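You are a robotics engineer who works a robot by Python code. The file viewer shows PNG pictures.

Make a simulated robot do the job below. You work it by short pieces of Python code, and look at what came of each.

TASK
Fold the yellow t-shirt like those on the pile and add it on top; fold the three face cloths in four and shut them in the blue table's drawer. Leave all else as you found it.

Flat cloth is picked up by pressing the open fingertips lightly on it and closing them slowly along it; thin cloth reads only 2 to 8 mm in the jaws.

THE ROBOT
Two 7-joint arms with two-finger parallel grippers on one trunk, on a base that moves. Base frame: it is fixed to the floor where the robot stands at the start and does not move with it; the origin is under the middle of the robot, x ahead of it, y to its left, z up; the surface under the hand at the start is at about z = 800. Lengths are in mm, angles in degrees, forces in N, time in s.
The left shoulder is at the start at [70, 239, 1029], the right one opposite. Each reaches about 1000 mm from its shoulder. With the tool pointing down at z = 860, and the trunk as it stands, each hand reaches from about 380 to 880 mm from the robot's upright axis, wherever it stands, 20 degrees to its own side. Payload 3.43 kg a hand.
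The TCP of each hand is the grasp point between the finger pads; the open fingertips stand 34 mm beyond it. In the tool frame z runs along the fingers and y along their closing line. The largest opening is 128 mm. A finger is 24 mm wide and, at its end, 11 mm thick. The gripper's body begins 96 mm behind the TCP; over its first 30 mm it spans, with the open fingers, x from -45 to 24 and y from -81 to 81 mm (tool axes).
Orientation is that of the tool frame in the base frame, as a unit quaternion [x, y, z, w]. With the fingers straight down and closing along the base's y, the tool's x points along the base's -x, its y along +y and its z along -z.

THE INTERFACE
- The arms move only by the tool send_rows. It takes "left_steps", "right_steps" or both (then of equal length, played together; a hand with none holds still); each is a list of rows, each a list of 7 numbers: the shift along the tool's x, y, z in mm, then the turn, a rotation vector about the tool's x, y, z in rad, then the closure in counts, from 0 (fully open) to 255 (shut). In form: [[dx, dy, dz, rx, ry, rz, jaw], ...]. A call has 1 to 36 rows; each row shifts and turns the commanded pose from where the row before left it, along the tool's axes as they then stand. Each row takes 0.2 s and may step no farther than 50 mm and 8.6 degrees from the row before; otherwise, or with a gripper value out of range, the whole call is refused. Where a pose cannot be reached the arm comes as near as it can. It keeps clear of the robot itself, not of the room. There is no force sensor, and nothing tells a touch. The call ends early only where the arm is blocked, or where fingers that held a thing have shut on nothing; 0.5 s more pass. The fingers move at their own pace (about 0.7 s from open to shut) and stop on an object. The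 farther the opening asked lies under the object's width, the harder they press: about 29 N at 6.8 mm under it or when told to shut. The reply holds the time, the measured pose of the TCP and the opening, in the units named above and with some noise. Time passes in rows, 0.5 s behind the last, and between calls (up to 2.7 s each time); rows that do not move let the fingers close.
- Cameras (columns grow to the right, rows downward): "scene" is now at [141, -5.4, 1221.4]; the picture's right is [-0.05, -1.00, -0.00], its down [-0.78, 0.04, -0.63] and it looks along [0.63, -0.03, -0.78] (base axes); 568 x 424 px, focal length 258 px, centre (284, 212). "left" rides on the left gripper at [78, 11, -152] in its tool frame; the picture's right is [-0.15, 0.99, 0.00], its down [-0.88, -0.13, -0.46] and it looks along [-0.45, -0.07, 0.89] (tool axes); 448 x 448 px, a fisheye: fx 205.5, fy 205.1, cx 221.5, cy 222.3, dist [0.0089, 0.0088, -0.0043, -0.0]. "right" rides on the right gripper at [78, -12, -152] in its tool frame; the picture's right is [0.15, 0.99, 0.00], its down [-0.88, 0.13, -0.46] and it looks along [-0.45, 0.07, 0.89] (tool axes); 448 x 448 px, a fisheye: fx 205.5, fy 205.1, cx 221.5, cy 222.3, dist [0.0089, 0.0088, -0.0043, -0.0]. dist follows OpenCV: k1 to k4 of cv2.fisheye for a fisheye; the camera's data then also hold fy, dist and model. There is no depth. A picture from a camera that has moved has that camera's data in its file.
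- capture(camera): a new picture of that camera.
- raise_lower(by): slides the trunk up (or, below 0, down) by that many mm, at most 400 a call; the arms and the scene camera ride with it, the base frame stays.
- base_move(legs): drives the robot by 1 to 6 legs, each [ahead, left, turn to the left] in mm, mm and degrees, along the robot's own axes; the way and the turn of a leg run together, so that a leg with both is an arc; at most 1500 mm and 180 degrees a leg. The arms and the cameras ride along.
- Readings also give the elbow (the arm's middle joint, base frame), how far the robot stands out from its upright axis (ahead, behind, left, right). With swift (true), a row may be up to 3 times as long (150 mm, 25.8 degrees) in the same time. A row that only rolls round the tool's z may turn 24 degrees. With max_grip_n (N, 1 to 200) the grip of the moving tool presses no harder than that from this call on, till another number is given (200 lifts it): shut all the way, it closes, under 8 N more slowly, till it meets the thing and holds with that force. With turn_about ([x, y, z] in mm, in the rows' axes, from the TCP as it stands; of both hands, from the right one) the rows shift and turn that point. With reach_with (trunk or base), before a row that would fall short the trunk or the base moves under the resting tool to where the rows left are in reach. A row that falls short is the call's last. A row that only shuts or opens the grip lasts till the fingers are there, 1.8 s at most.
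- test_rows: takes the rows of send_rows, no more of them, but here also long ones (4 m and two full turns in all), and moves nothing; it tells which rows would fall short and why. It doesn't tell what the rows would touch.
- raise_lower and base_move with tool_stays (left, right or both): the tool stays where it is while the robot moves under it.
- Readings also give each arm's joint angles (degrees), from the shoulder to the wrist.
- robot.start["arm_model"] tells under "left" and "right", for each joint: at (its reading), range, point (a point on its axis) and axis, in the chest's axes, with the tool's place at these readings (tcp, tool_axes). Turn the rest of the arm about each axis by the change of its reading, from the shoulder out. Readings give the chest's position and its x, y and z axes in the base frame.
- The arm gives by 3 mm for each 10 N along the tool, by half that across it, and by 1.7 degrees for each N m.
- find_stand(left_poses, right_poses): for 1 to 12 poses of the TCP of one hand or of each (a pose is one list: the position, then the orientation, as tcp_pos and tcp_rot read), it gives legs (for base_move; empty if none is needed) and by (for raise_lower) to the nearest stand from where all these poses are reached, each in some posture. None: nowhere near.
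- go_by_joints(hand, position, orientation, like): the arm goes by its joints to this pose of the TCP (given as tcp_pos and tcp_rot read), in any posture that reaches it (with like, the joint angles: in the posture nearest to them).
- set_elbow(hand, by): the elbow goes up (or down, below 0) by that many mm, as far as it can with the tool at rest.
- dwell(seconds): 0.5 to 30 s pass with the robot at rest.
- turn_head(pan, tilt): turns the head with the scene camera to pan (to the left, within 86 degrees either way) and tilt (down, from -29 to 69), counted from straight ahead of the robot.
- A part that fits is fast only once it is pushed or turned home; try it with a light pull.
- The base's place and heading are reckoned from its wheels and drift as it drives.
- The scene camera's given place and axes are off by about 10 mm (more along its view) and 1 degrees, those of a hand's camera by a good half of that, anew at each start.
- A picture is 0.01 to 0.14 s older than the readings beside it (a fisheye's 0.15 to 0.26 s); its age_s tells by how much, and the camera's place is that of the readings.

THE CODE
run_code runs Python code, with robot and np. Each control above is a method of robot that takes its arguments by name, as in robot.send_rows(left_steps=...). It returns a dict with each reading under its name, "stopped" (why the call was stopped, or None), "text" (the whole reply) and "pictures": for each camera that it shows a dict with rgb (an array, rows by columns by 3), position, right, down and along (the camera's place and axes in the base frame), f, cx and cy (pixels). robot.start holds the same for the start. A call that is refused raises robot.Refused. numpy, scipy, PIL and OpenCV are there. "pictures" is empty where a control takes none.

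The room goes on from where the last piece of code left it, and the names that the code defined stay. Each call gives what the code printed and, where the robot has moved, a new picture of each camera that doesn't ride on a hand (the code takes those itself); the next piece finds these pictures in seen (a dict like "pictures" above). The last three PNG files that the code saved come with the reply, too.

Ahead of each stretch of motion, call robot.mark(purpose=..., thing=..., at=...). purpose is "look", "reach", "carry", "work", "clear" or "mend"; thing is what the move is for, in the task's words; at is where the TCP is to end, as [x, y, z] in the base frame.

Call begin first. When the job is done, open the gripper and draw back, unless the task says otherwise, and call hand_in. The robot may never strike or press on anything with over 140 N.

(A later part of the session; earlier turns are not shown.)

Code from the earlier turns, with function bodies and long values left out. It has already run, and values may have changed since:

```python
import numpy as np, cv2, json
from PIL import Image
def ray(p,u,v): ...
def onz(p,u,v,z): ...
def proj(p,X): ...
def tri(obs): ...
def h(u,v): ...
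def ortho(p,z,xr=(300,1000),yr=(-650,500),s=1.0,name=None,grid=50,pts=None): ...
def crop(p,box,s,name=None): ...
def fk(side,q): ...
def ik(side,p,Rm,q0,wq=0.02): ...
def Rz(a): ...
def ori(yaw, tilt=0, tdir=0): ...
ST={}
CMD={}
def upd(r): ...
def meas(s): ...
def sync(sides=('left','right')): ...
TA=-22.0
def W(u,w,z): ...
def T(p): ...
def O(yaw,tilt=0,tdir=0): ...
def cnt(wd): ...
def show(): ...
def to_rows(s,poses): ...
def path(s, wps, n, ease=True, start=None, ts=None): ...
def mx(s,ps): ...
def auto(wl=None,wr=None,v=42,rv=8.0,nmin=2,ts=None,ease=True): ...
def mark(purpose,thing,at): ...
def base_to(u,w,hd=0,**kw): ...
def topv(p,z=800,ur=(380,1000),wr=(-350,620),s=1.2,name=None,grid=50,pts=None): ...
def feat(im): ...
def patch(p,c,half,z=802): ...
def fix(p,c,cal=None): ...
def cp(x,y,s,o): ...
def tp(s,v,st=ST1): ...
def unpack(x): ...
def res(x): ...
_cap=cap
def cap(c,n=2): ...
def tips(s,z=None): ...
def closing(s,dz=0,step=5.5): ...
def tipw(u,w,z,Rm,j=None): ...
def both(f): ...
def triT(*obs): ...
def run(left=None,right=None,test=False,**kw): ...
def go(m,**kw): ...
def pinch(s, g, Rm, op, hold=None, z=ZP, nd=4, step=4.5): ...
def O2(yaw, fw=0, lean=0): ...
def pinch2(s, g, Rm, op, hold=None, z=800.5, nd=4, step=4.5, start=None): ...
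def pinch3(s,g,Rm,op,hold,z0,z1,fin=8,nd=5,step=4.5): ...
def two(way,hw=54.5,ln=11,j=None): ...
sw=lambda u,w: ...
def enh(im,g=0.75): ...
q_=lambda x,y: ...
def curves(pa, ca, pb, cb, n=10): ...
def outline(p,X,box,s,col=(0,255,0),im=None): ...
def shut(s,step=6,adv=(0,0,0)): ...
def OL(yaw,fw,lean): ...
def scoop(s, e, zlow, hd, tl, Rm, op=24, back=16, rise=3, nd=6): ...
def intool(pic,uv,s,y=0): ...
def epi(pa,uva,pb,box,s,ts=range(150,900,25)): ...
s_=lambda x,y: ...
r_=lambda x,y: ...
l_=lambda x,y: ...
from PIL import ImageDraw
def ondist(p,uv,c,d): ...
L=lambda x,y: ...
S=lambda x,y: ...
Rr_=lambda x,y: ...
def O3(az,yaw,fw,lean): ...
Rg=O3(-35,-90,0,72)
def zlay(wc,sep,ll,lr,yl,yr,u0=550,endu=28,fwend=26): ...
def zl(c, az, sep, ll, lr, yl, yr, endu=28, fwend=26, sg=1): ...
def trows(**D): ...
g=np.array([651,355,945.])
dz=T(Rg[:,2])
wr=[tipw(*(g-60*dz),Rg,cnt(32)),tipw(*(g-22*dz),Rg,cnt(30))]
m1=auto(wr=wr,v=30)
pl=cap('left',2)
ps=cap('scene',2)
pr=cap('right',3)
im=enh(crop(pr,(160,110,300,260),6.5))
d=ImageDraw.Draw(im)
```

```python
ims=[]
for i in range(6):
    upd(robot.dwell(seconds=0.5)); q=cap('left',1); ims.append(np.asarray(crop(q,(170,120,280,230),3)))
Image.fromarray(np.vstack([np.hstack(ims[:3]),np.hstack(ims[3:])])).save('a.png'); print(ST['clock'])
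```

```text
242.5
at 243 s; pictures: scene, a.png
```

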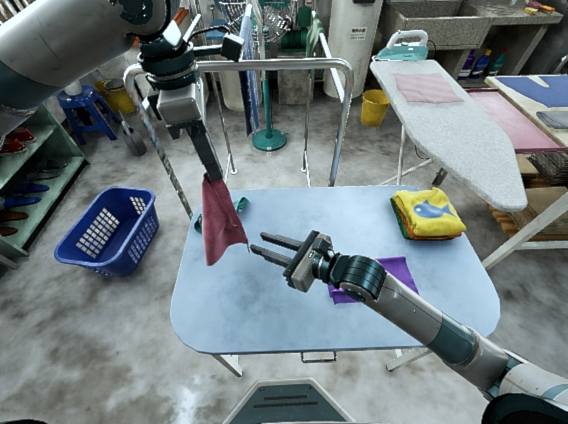

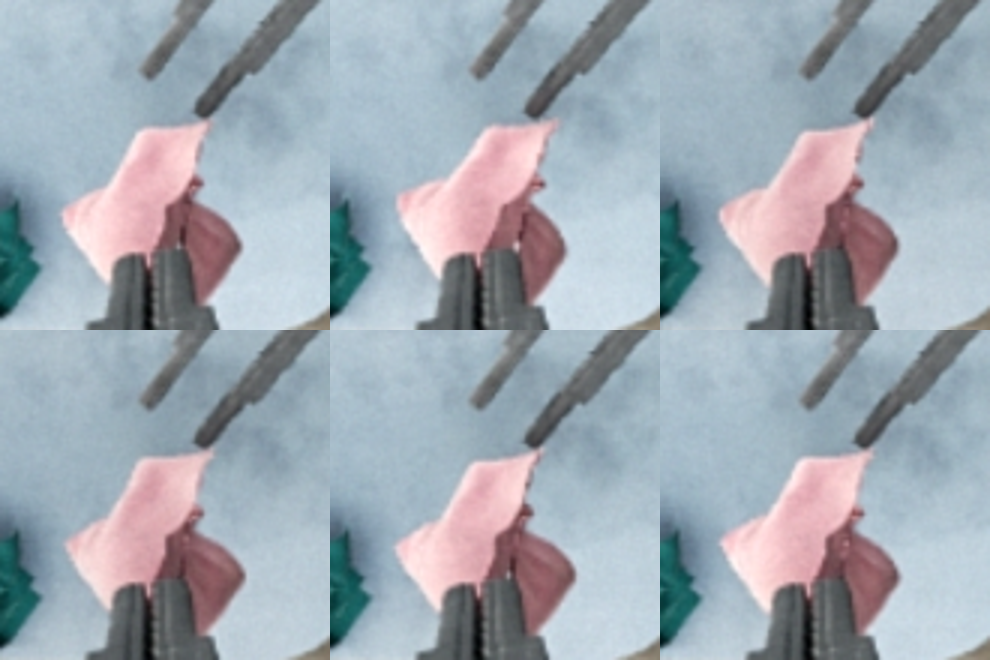

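```python
pl=cap('left',2); ps=cap('scene',2); pr=cap('right',3)
enh(crop(pr,(170,170,250,240),11)).save('c.png')
enh(crop(pl,(200,130,270,200),12)).save('a.png')
enh(crop(ps,(225,220,285,270),14)).save('b.png')
print(np.round(tips('right')))
```

```text
[[623. 346. 941.]
 [649. 328. 941.]
 [627. 352. 964.]
 [653. 334. 964.]]
at 243 s; pictures: c.png, a.png, b.png
```

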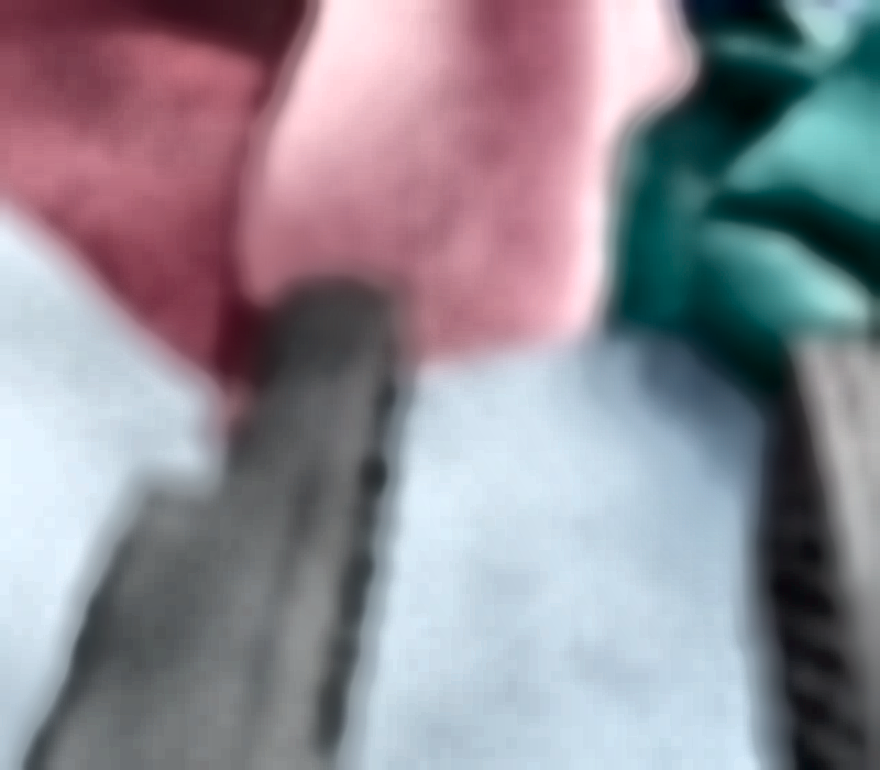

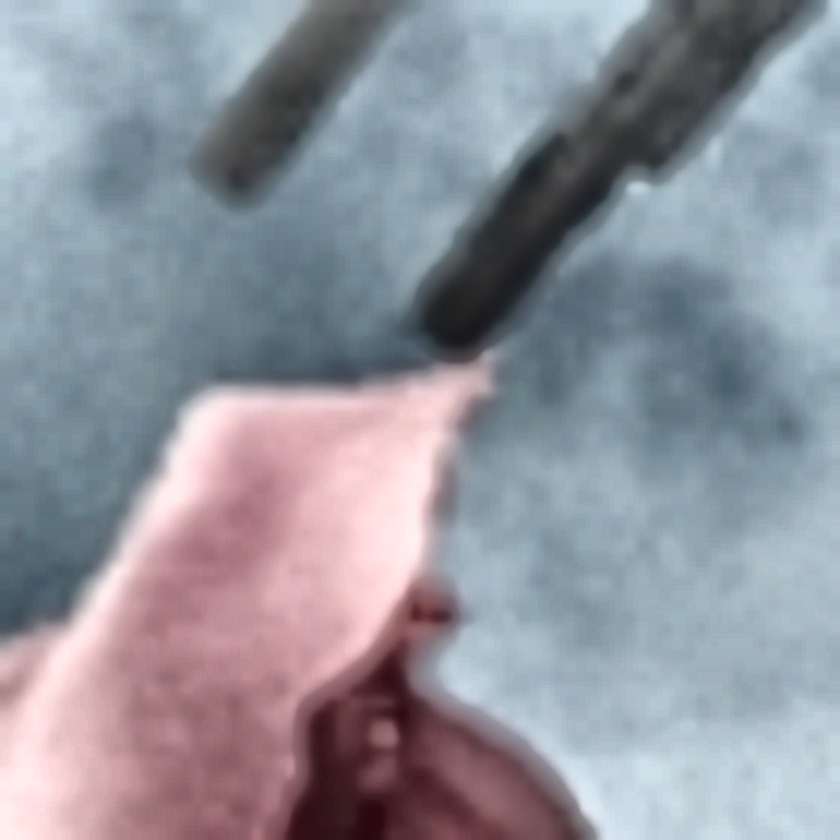

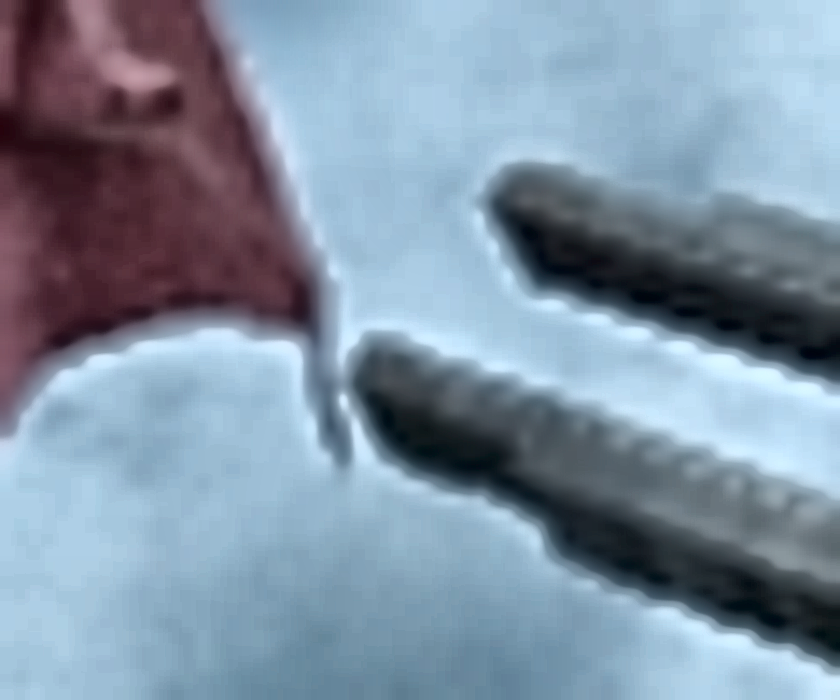

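```python
L=lambda x,y:(pl,cp(x,y,12,(200,130))); S=lambda x,y:(ps,cp(x,y,14,(225,220))); Rr_=lambda x,y:(pr,cp(x,y,11,(170,170)))
print('corner',triT(L(492,360),S(342,465),Rr_(220,440)),triT(L(492,360),S(342,465)))
print('fold',triT(L(200,398),Rr_(595,325)))
print('K1',triT(S(318,310),Rr_(245,250)), triT(S(175,95),L(450,612)))
for z in (941,968): print(T(onz(pl,*cp(450,612,12,(200,130)),z)).round())
print('finger tip seen',triT(L(445,345),S(365,345),Rr_(330,280)))
```

```text
corner (array([611., 361., 942.]), [1.4, 0.5, 1.0]) (array([610., 361., 944.]), [0.7, 0.7])
fold (array([660., 370., 931.]), [0.5, 0.5])
K1 (array([620., 362., 965.]), [7.1, 7.1]) (array([ 624.,  381., 1037.]), [5.6, 5.6])
[616. 406. 941.]
[618. 401. 968.]
finger tip seen (array([621., 356., 962.]), [2.1, 2.6, 1.8])
at 243 s; pictures: none, as the robot has not moved
```

```python
p0,R0=CMD['left']; tip=p0+34*R0[:,2]
n=14; x=np.arange(1,n+1)/n; s=10*x**3-15*x**4+6*x**5
rowsL=[(tip-34*(Rz(45*a)@R0)[:,2],Rz(45*a)@R0,255) for a in s]
g=np.array([647,344,945.])
rowsR=path('right',[tipw(*(g-30*dz),Rg,cnt(34))],4)
mark('work','pink face cloth: line its corner up with the right fingers',rowsL[-1][0])
go(dict(left=rowsL,right=rowsR)); show()
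ims=[]
for i in range(3):
    for k in range(2): _cap('scene',1)
    pl=cap('left',1); ims.append(np.asarray(crop(pl,(170,110,280,230),3)))
ps=cap('scene',1); pr=cap('right',2)
Image.fromarray(np.hstack(ims)).save('a.png')
enh(crop(pr,(170,150,270,240),9)).save('c.png')
enh(crop(ps,(205,200,295,280),10)).save('b.png')
```

```text
left uwz [ 648.1  397.  1199.6] cmd [ 647.9  397.1 1198.9] w 1.9 q [97, 33, -75, 120, 101, -100, -127]
right uwz [610.7 295.8 965.4] cmd [612.1 294.1 964.8] w 34.7 q [6, 29, -39, 134, -151, 44, 0]
t 245.7 base [153. 292.] -22.1 chest z 1298.4
at 246 s; pictures: scene, a.png, c.png, b.png
```

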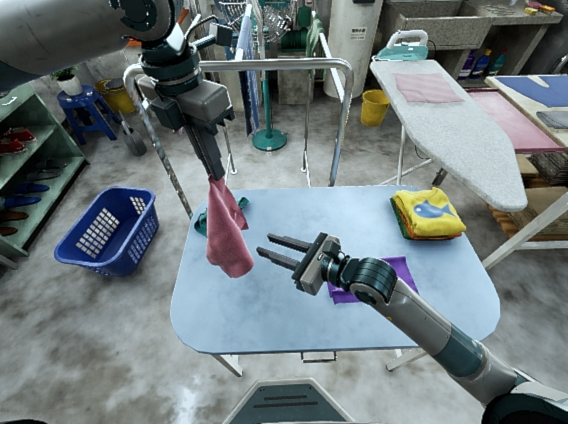

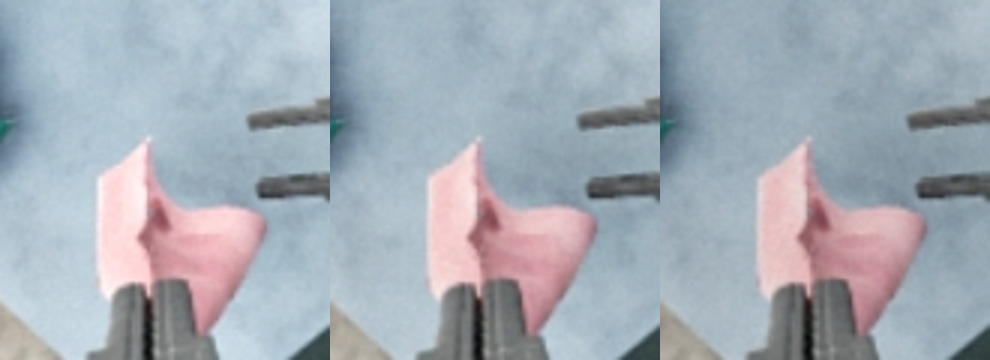

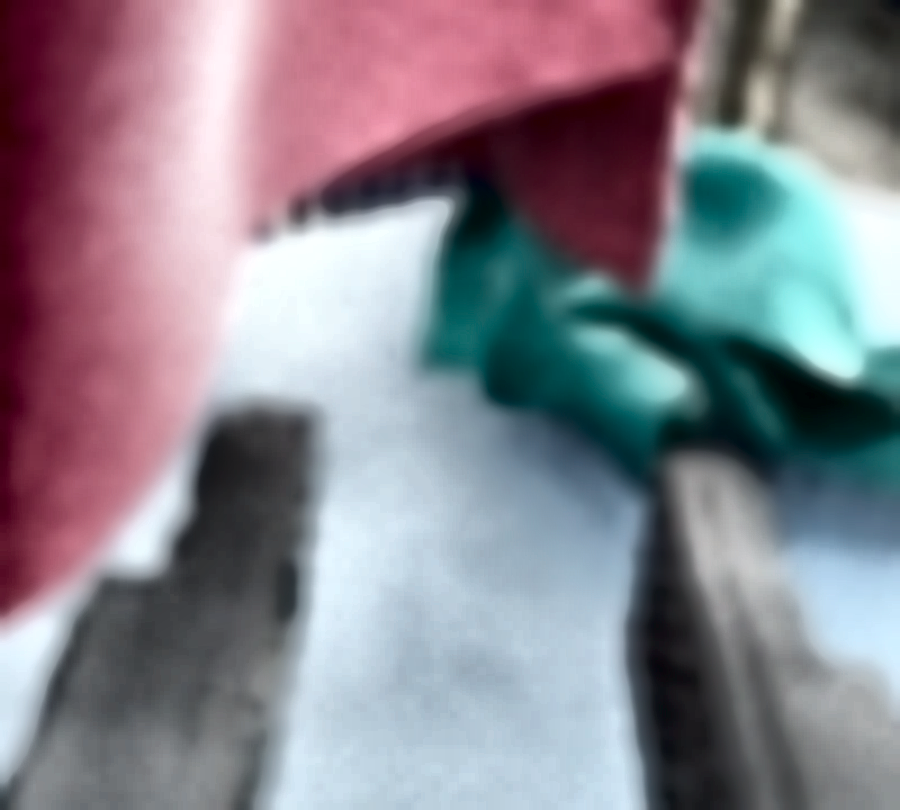

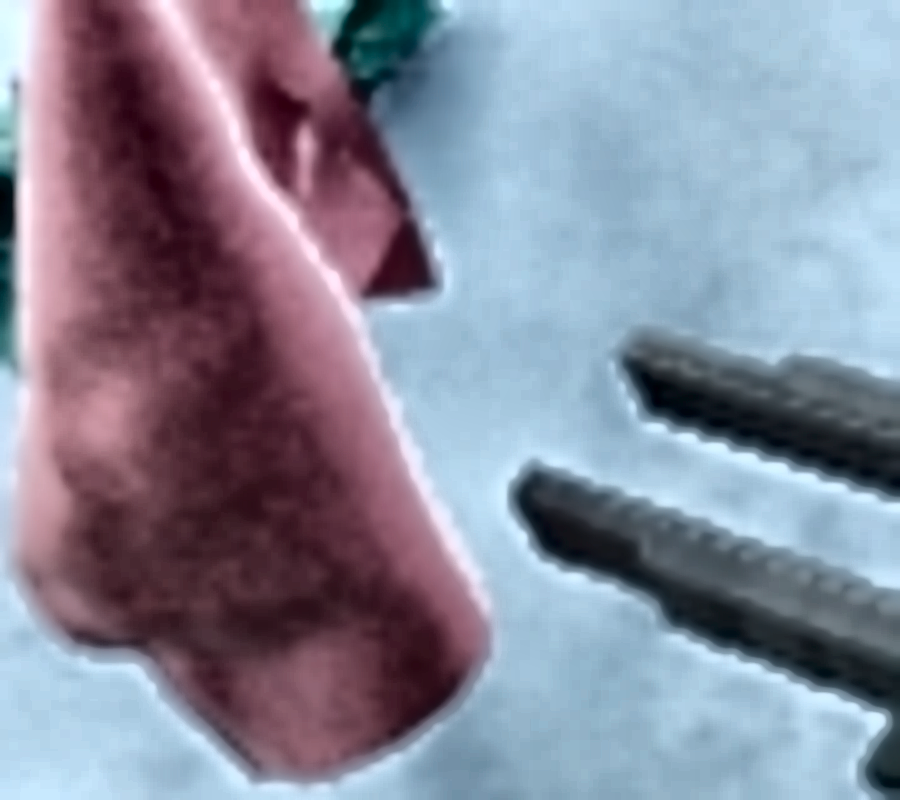

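```python
ims=[]
for i in range(3):
    upd(robot.dwell(seconds=0.5)); pl=cap('left',1); ims.append(np.asarray(crop(pl,(170,130,280,220),3)))
ps=cap('scene',1); pr=cap('right',1)
Image.fromarray(np.hstack(ims)).save('a.png')
enh(crop(pr,(170,130,270,220),9)).save('c.png')
enh(crop(ps,(205,200,295,280),10)).save('b.png')
```

```text
at 250 s; pictures: scene, a.png, c.png, b.png
```

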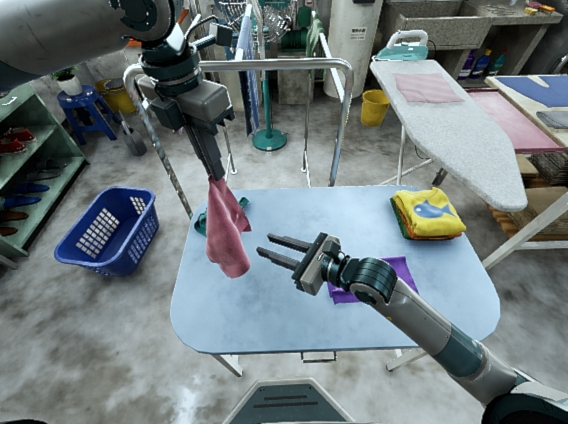

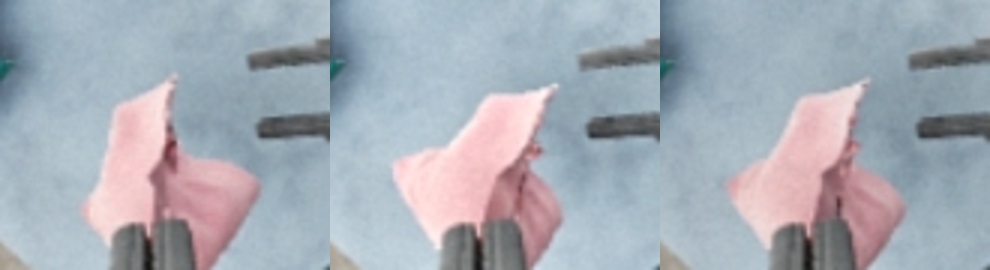

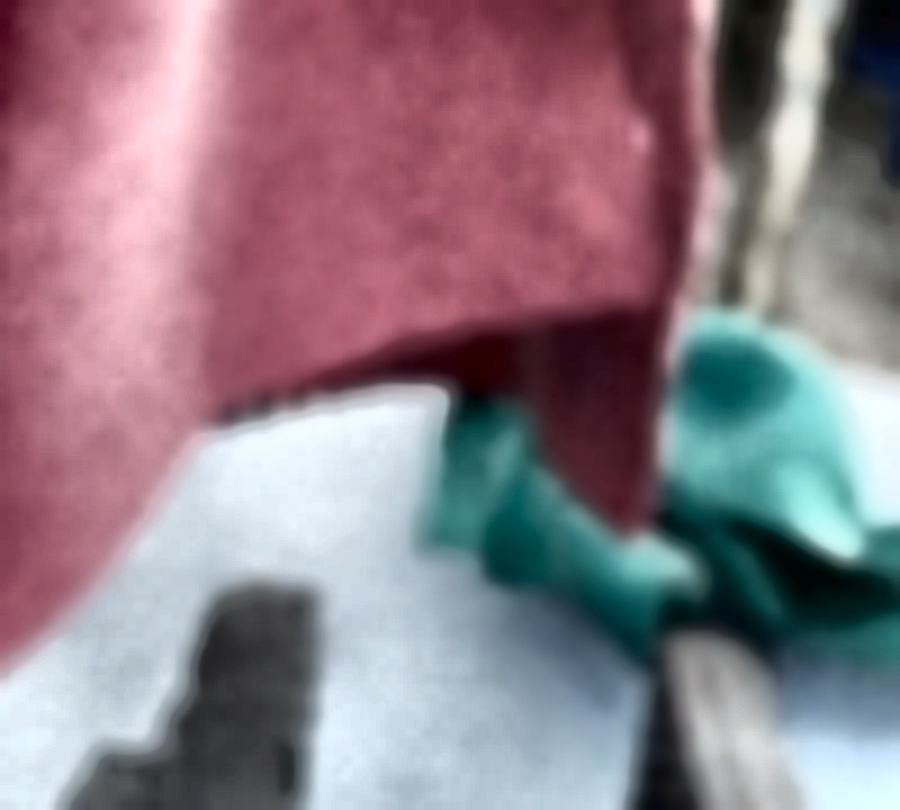

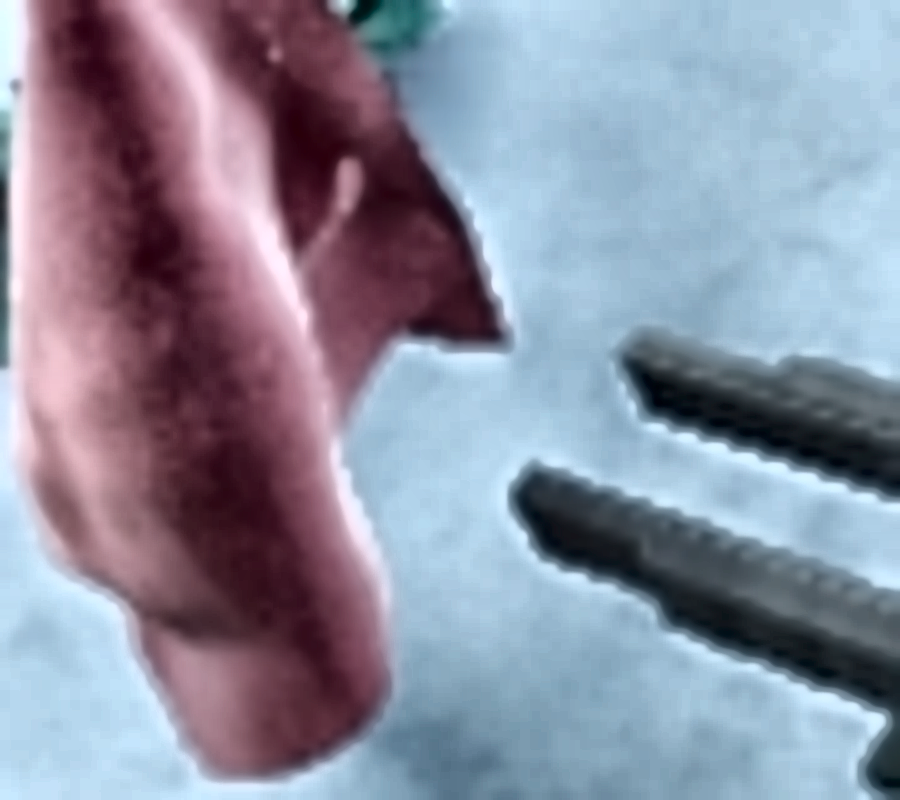

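```python
upd(robot.dwell(seconds=10))
ims=[]
for i in range(3):
    upd(robot.dwell(seconds=0.5)); pl=cap('left',1); ims.append(np.asarray(crop(pl,(170,130,280,220),3)))
ps=cap('scene',1); pr=cap('right',1)
Image.fromarray(np.hstack(ims)).save('a.png')
enh(crop(pr,(170,130,270,220),9)).save('c.png')
enh(crop(ps,(205,200,295,280),10)).save('b.png')
```

```text
at 263 s; pictures: scene, a.png, c.png, b.png
```

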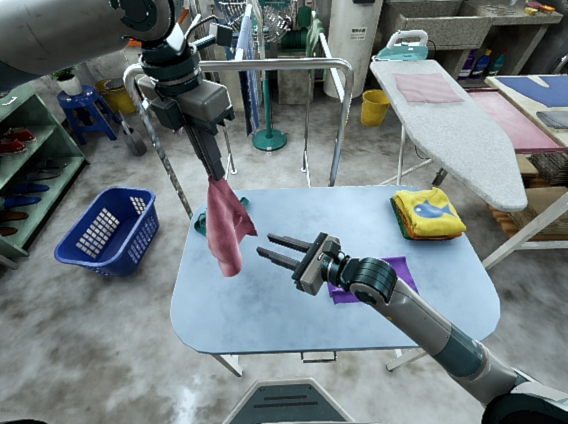

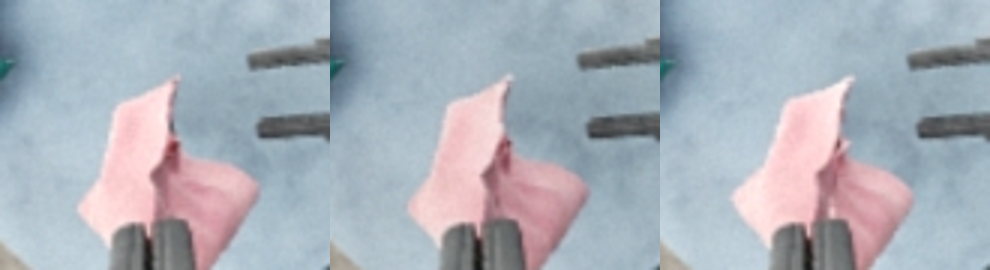

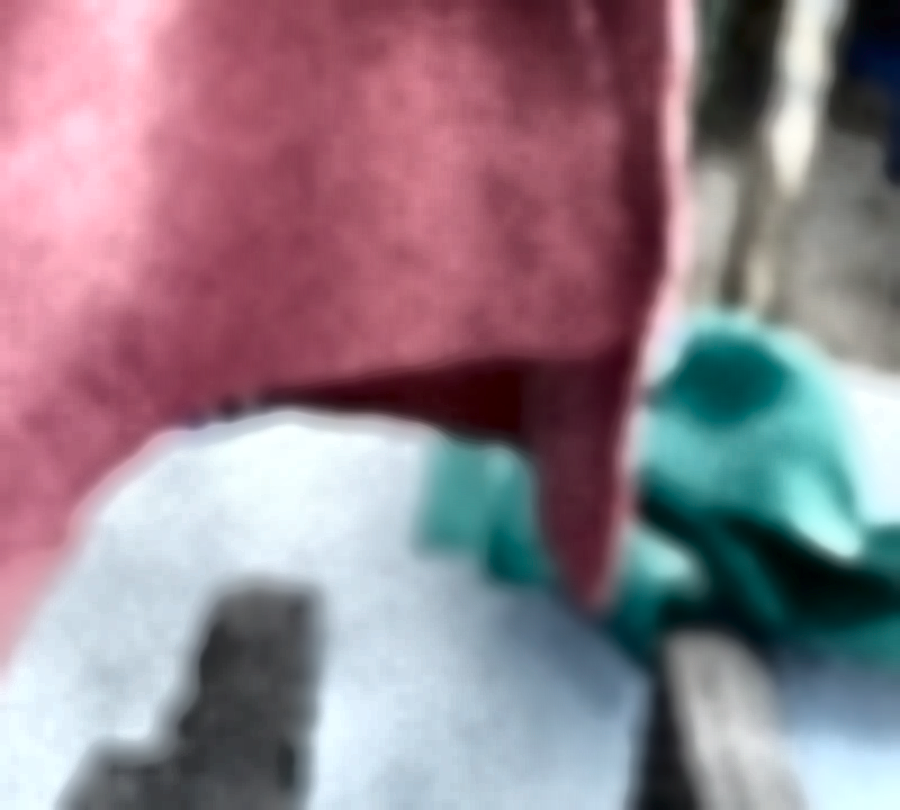

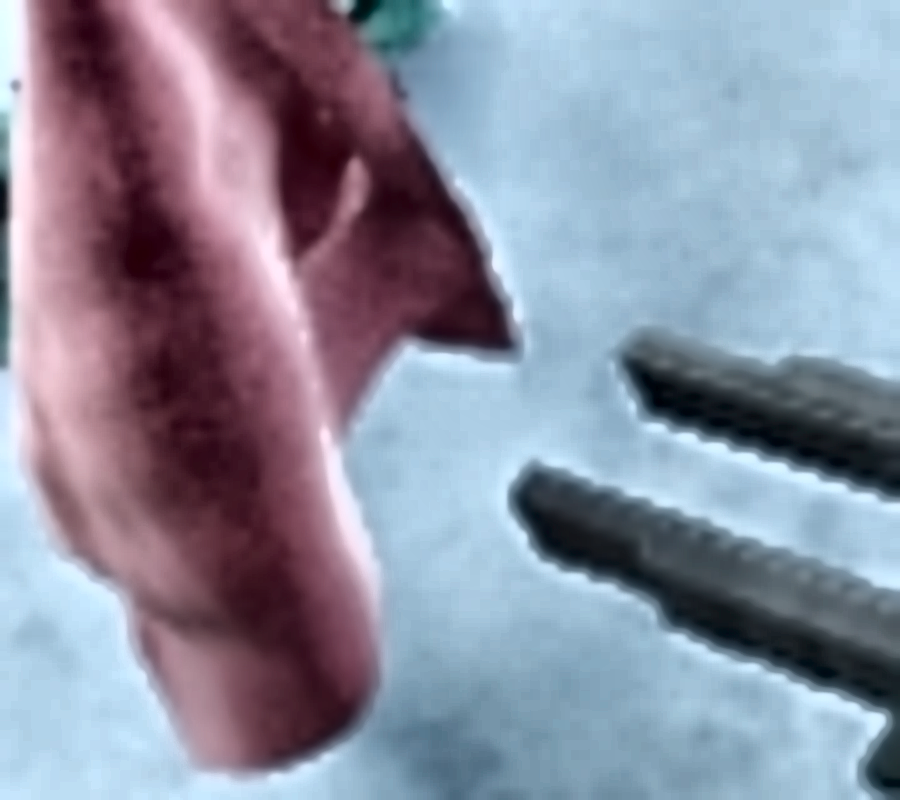

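```python
L=lambda x,y:(pl,cp(x-660,y,3,(170,130))); S=lambda x,y:(ps,cp(x,y,10,(205,200))); Rr_=lambda x,y:(pr,cp(x,y,9,(170,130)))
print('corner',triT(L(852,76),S(520,357),Rr_(595,605)),triT(S(520,357),Rr_(595,605)))
print('K1',triT(S(470,285),Rr_(620,350)))
print('fold',T(onz(pl,*L(785,101)[1],933)).round())
```

```text
corner (array([663., 345., 939.]), [2.1, 2.5, 0.6]) (array([660., 343., 942.]), [0.8, 0.8])
K1 (array([663., 352., 973.]), [0.3, 0.3])
fold [682. 393. 933.]
at 263 s; pictures: none, as the robot has not moved
```

```python
Rg=O3(-27,-90,0,74); dz=T(Rg[:,2]); g=np.array([662,344,946.])
mark('reach','pink face cloth corner',tipw(*(g+17*dz),Rg)[0])
m1=auto(wr=[tipw(*(g-12*dz+[1,-1,0]),Rg,cnt(34)),tipw(*(g+17*dz+[1,-1,0]),Rg,cnt(32))],v=16)
go(m1); show()
pl=cap('left',1); ps=cap('scene',1); pr=cap('right',2)
enh(crop(pl,(190,120,270,200),10)).save('a.png')
enh(crop(pr,(170,150,280,260),8)).save('c.png')
enh(crop(ps,(205,200,295,280),10)).save('b.png')
```

```text
left uwz [ 647.7  397.3 1199.8] cmd [ 647.9  397.1 1198.9] w 1.9 q [97, 33, -75, 120, 101, -100, -127]
right uwz [654.6 329.7 951.2] cmd [655.6 328.4 950.7] w 31.7 q [17, 29, -47, 122, -136, 35, -10]
t 264.6 base [153. 292.] -22.1 chest z 1298.4
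at 265 s; pictures: scene, a.png, c.png, b.png
```

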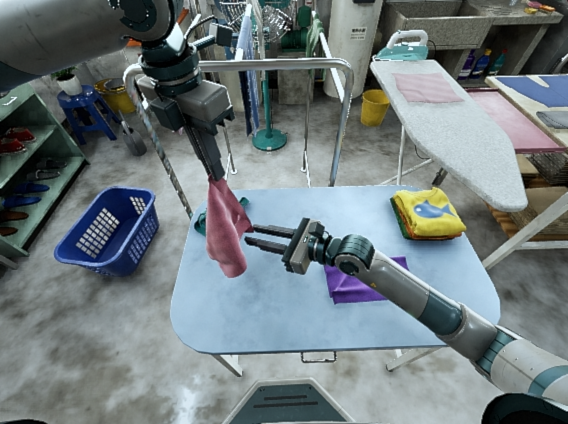

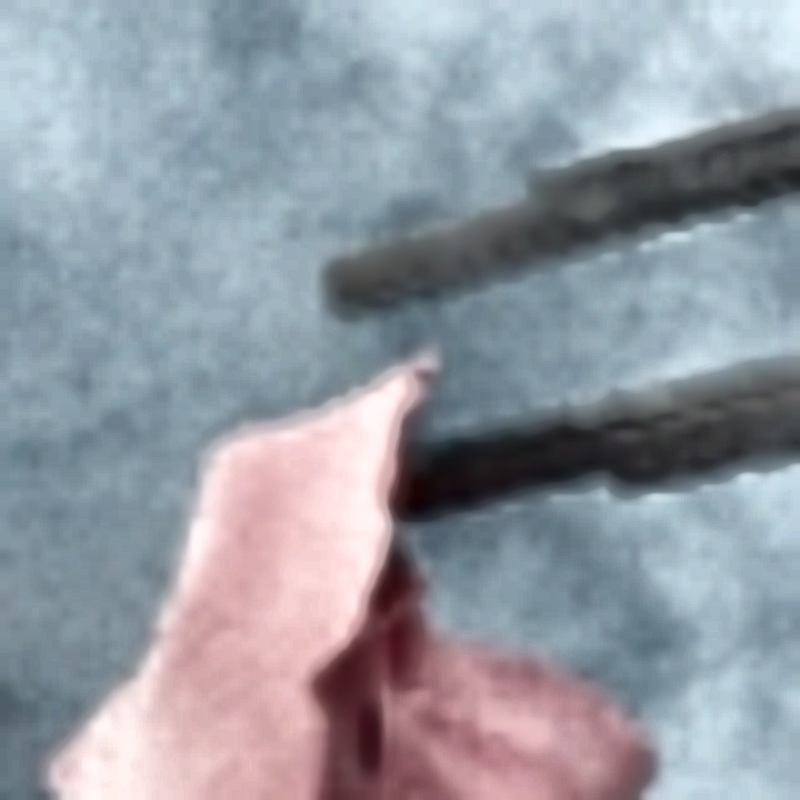

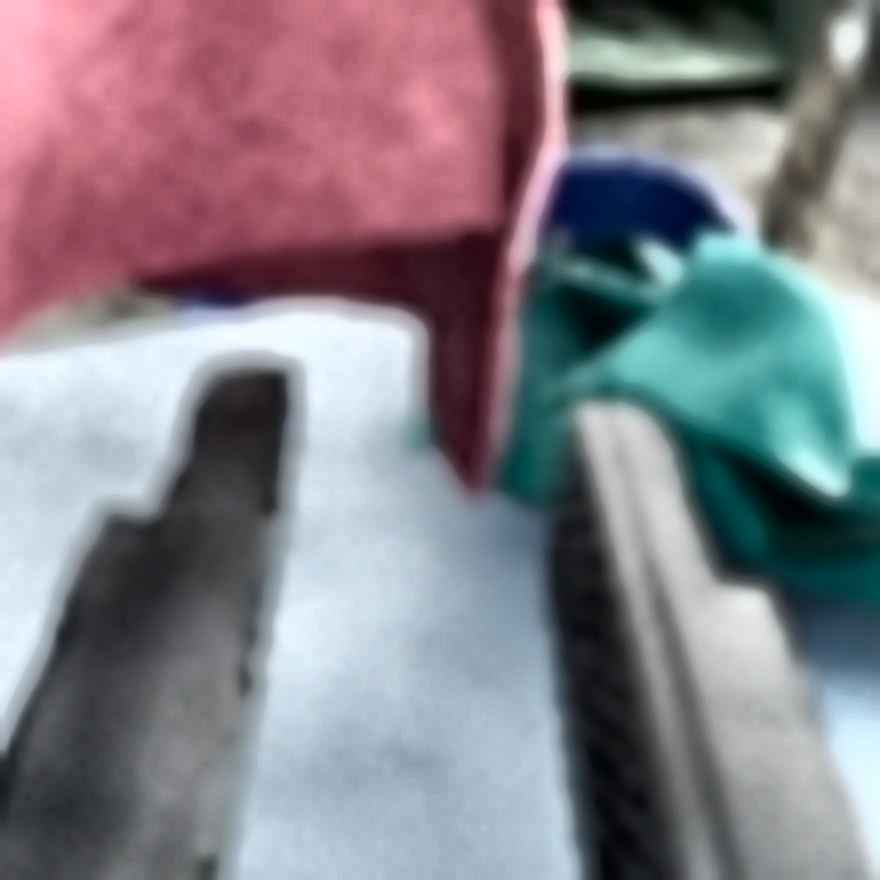

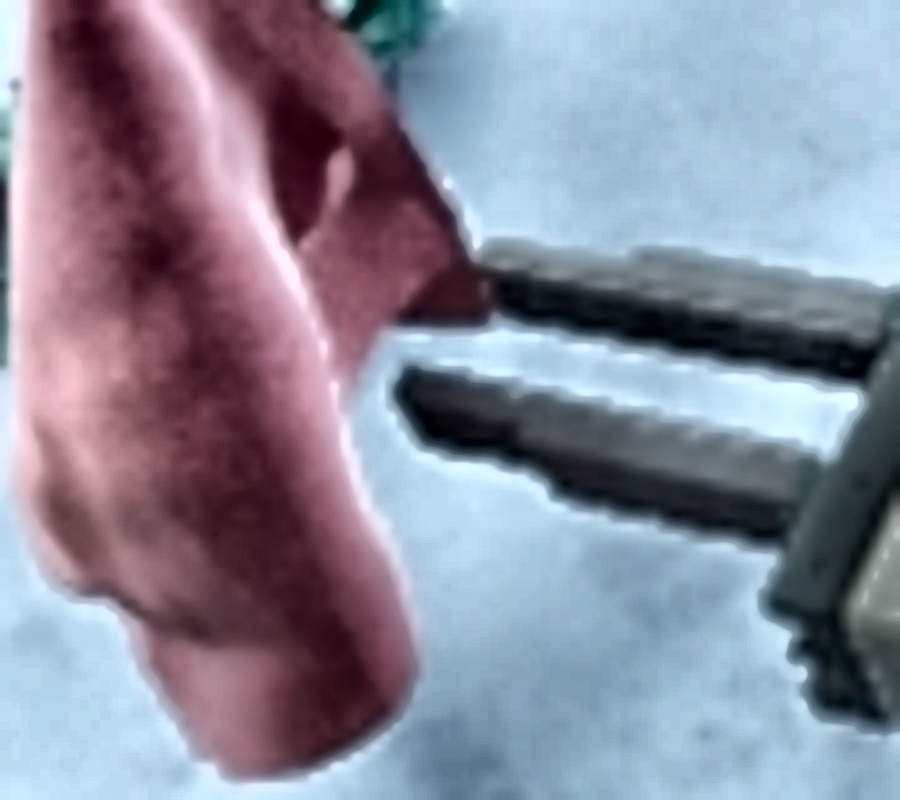

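```python
run(right=shut('right',6,(4,5,0))); show()
pl=cap('left',1); ps=cap('scene',1); pr=cap('right',2)
enh(crop(pl,(190,120,270,200),10)).save('a.png')
enh(crop(pr,(170,150,280,260),8)).save('c.png')
enh(crop(ps,(205,200,295,280),10)).save('b.png')
```

```text
left uwz [ 647.8  397.2 1199.7] cmd [ 647.9  397.1 1198.9] w 1.9 q [97, 33, -75, 120, 101, -100, -127]
right uwz [658.3 334.3 951. ] cmd [659.6 333.4 950.7] w 1.9 q [18, 28, -47, 121, -136, 35, -10]
t 266.6 base [153. 292.] -22.1 chest z 1298.4
at 267 s; pictures: scene, a.png, c.png, b.png
```

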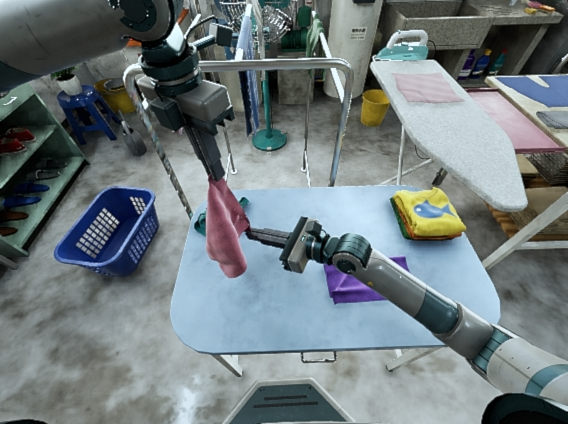

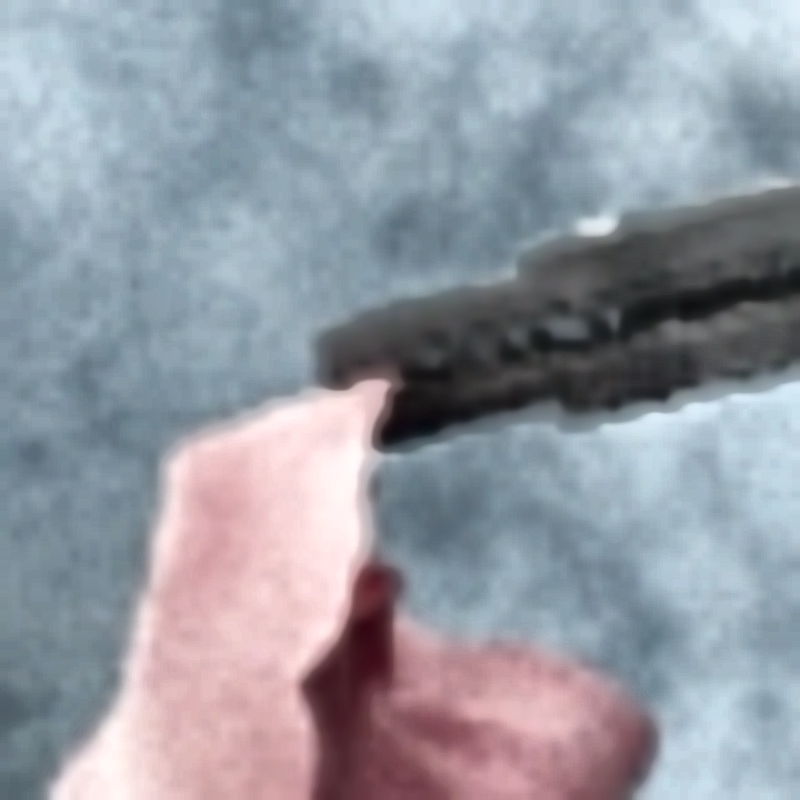

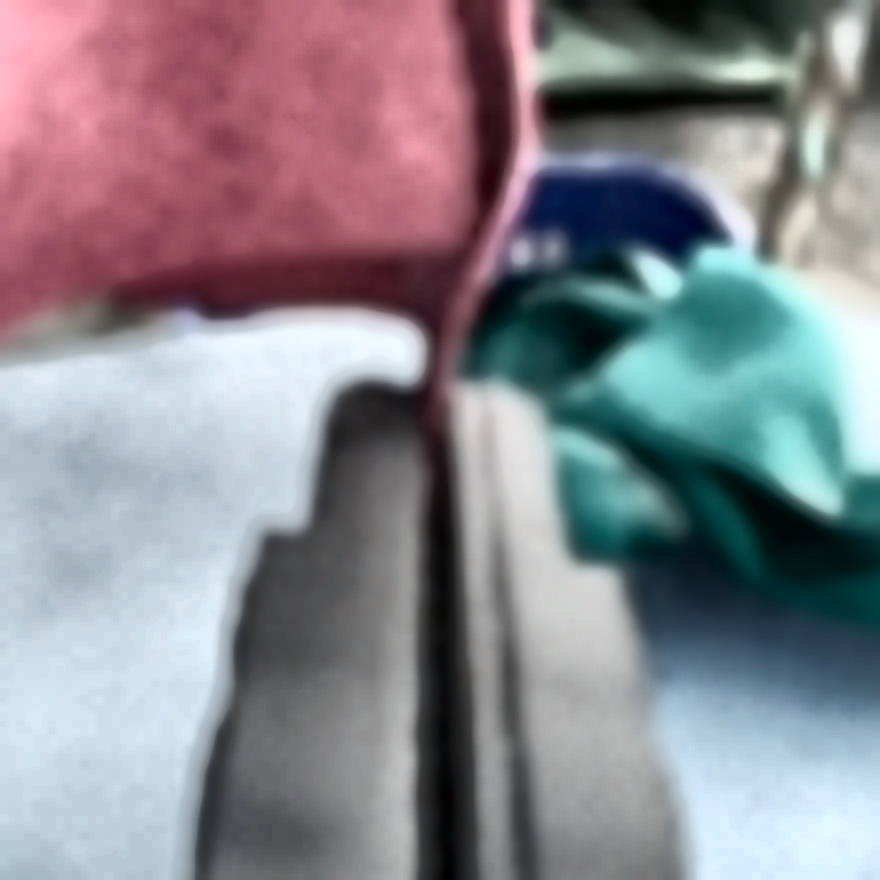

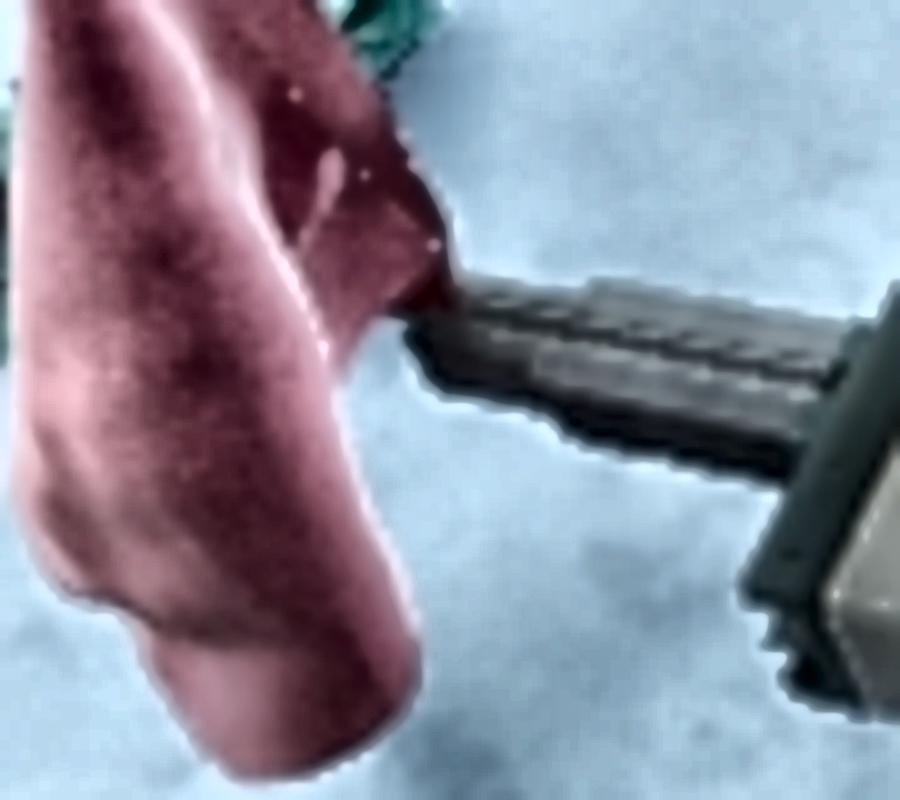

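```python
c=(720,205); Z=zl(c,90,217,-34,6,-270,-90)
wl=[tipw(632,330,1140,O3(72,-270,0,-16)),tipw(611.5,200,1075,O3(90,-270,-8,-34))]
wr=[tipw(762,280,1000,O3(32,-90,0,40)),tipw(828.5,200,1075,O3(90,-90,-8,6))]
m=auto(wl=wl,wr=wr,v=34,ts=[1,2])
sepf=lambda m:np.round([np.linalg.norm((a[0]+34*a[1][:,2])-(b[0]+34*b[1][:,2])) for a,b in zip(m['left'],m['right'])])
print(sepf(m))
mark('work','pink face cloth: spread it by two corners',m['right'][-1][0])
assert sepf(m)[1:].max()<227
go(m); show()
upd(robot.dwell(seconds=1.5))
pl=cap('left',2); ps=cap('scene',2); pr=cap('right',2)
enh(crop(pl,(100,40,360,300),3.5)).save('a.png')
enh(crop(ps,(220,110,400,300),5)).save('b.png')
enh(crop(pr,(100,40,360,300),3.5)).save('c.png')
```

```text
[226. 224. 220. 216. 212. 209. 205. 202. 200. 197. 196. 195. 194. 195.
 197. 200. 205. 211. 215. 217.]
left uwz [ 593.   203.3 1103.4] cmd [ 592.5  203.9 1102.9] w 1.9 q [98, 1, -96, 132, 61, -98, -47]
right uwz [ 831.6  206.2 1108.3] cmd [ 832.1  204.7 1108.5] w 1.9 q [95, 15, -92, 72, -85, 101, -122]
t 271.6 base [153. 292.] -22.1 chest z 1298.8
at 274 s; pictures: scene, a.png, b.png, c.png
```

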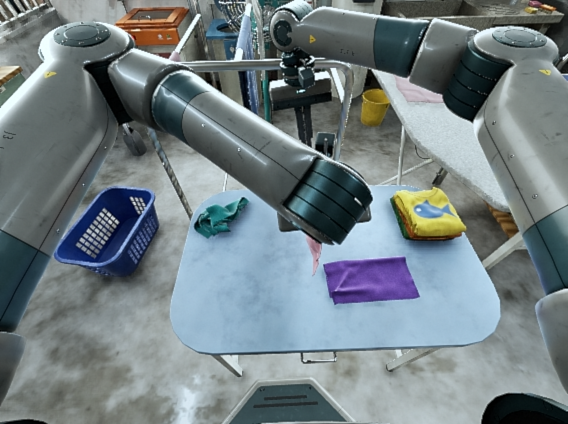

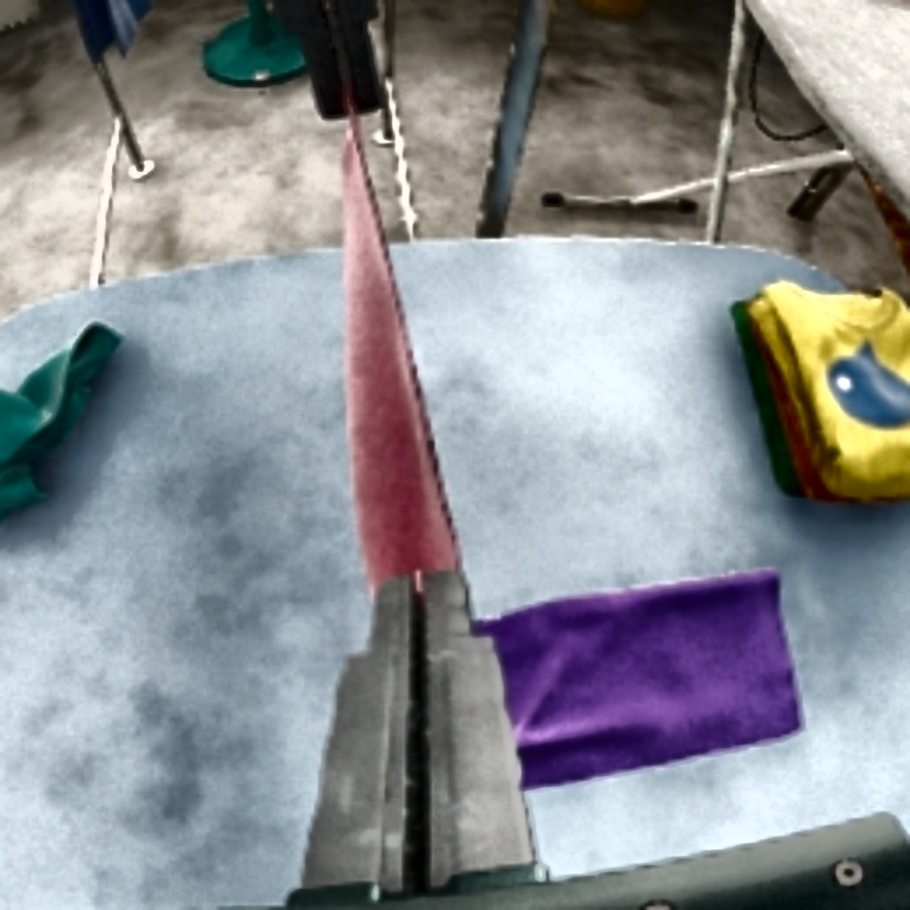

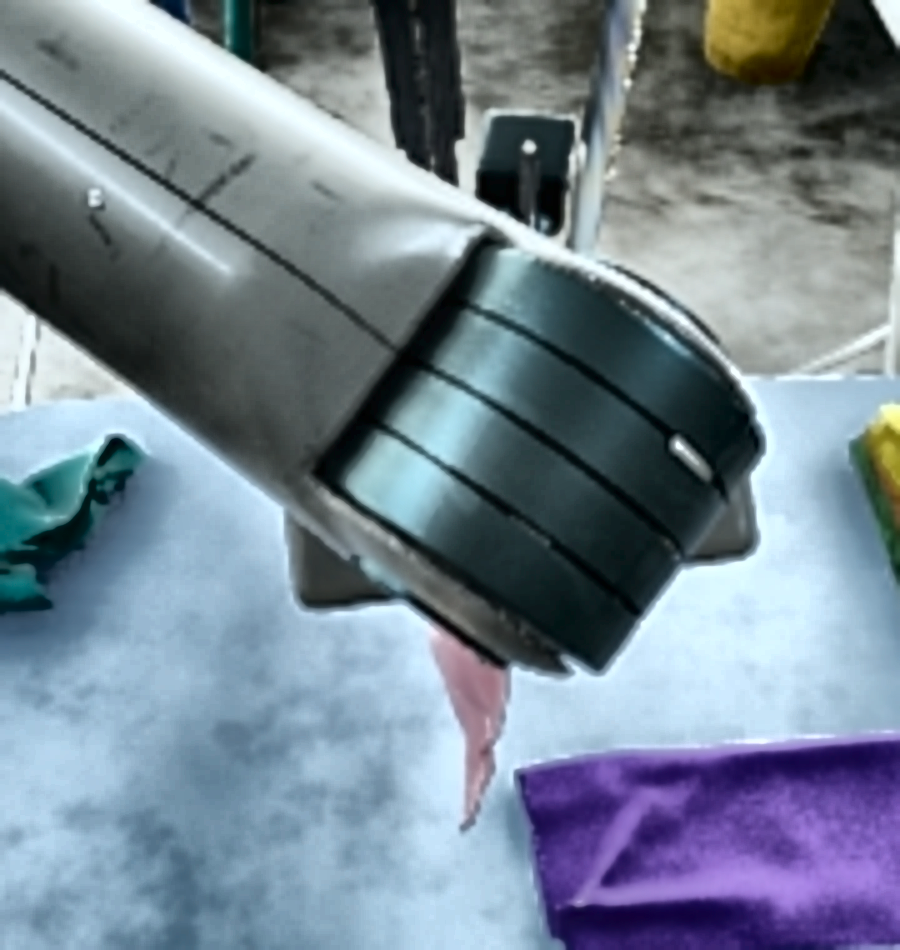

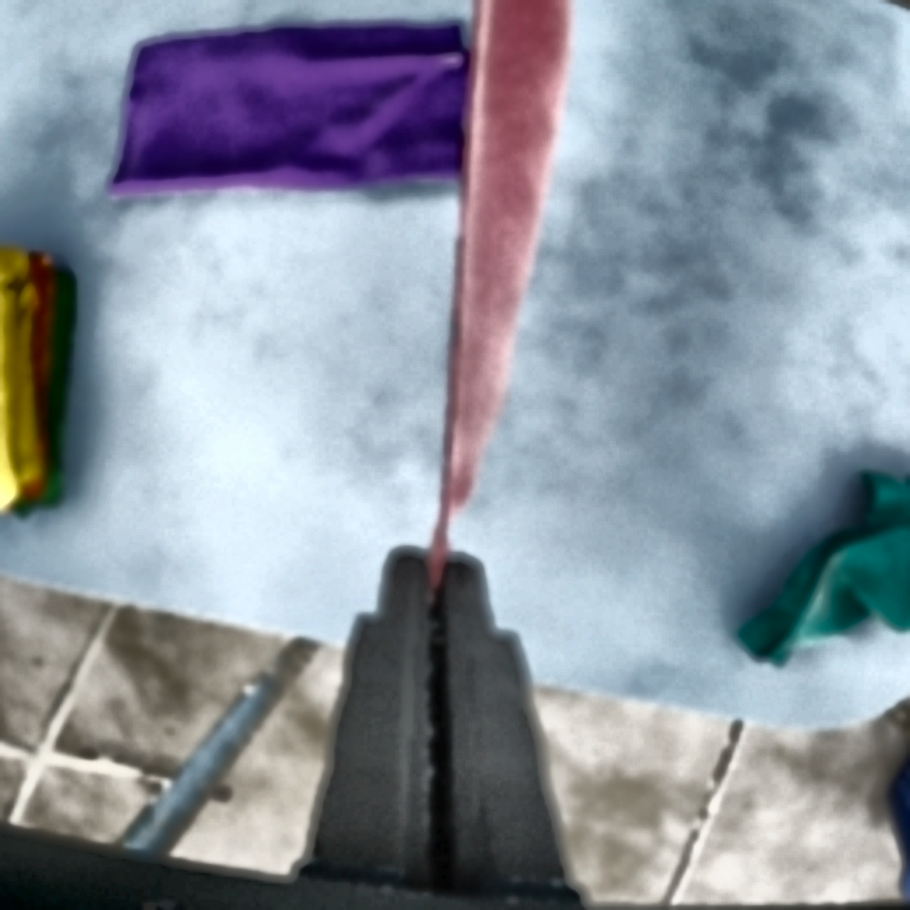

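```python
pl=cap('left',4); ps=cap('scene',4); pr=cap('right',4)
im=enh(crop(pr,(190,0,310,220),4.4)); d=ImageDraw.Draw(im)
for X,c in [((600,200,850),'lime'),((840,200,850),'yellow'),((612,200,1075),'cyan')]:
    u,v=(proj(pr,W(*X))-[190,0]+.5)*4.4; d.ellipse([u-5,v-5,u+5,v+5],outline=c)
im.save('c.png')
im=enh(crop(ps,(285,220,345,290),13)); d=ImageDraw.Draw(im)
for X,c in [((600,200,850),'lime'),((840,200,850),'yellow'),((612,200,1075),'cyan')]:
    u,v=(proj(ps,W(*X))-[285,220]+.5)*13; d.ellipse([u-5,v-5,u+5,v+5],outline=c)
im.save('b.png')
im=enh(crop(pl,(170,50,270,290),4)); d=ImageDraw.Draw(im)
for X,c in [((600,200,850),'lime'),((840,200,850),'yellow'),((612,200,1075),'cyan')]:
    u,v=(proj(pl,W(*X))-[170,50]+.5)*4; d.ellipse([u-5,v-5,u+5,v+5],outline=c)
im.save('a.png')
```

```text
at 274 s; pictures: c.png, b.png, a.png
```

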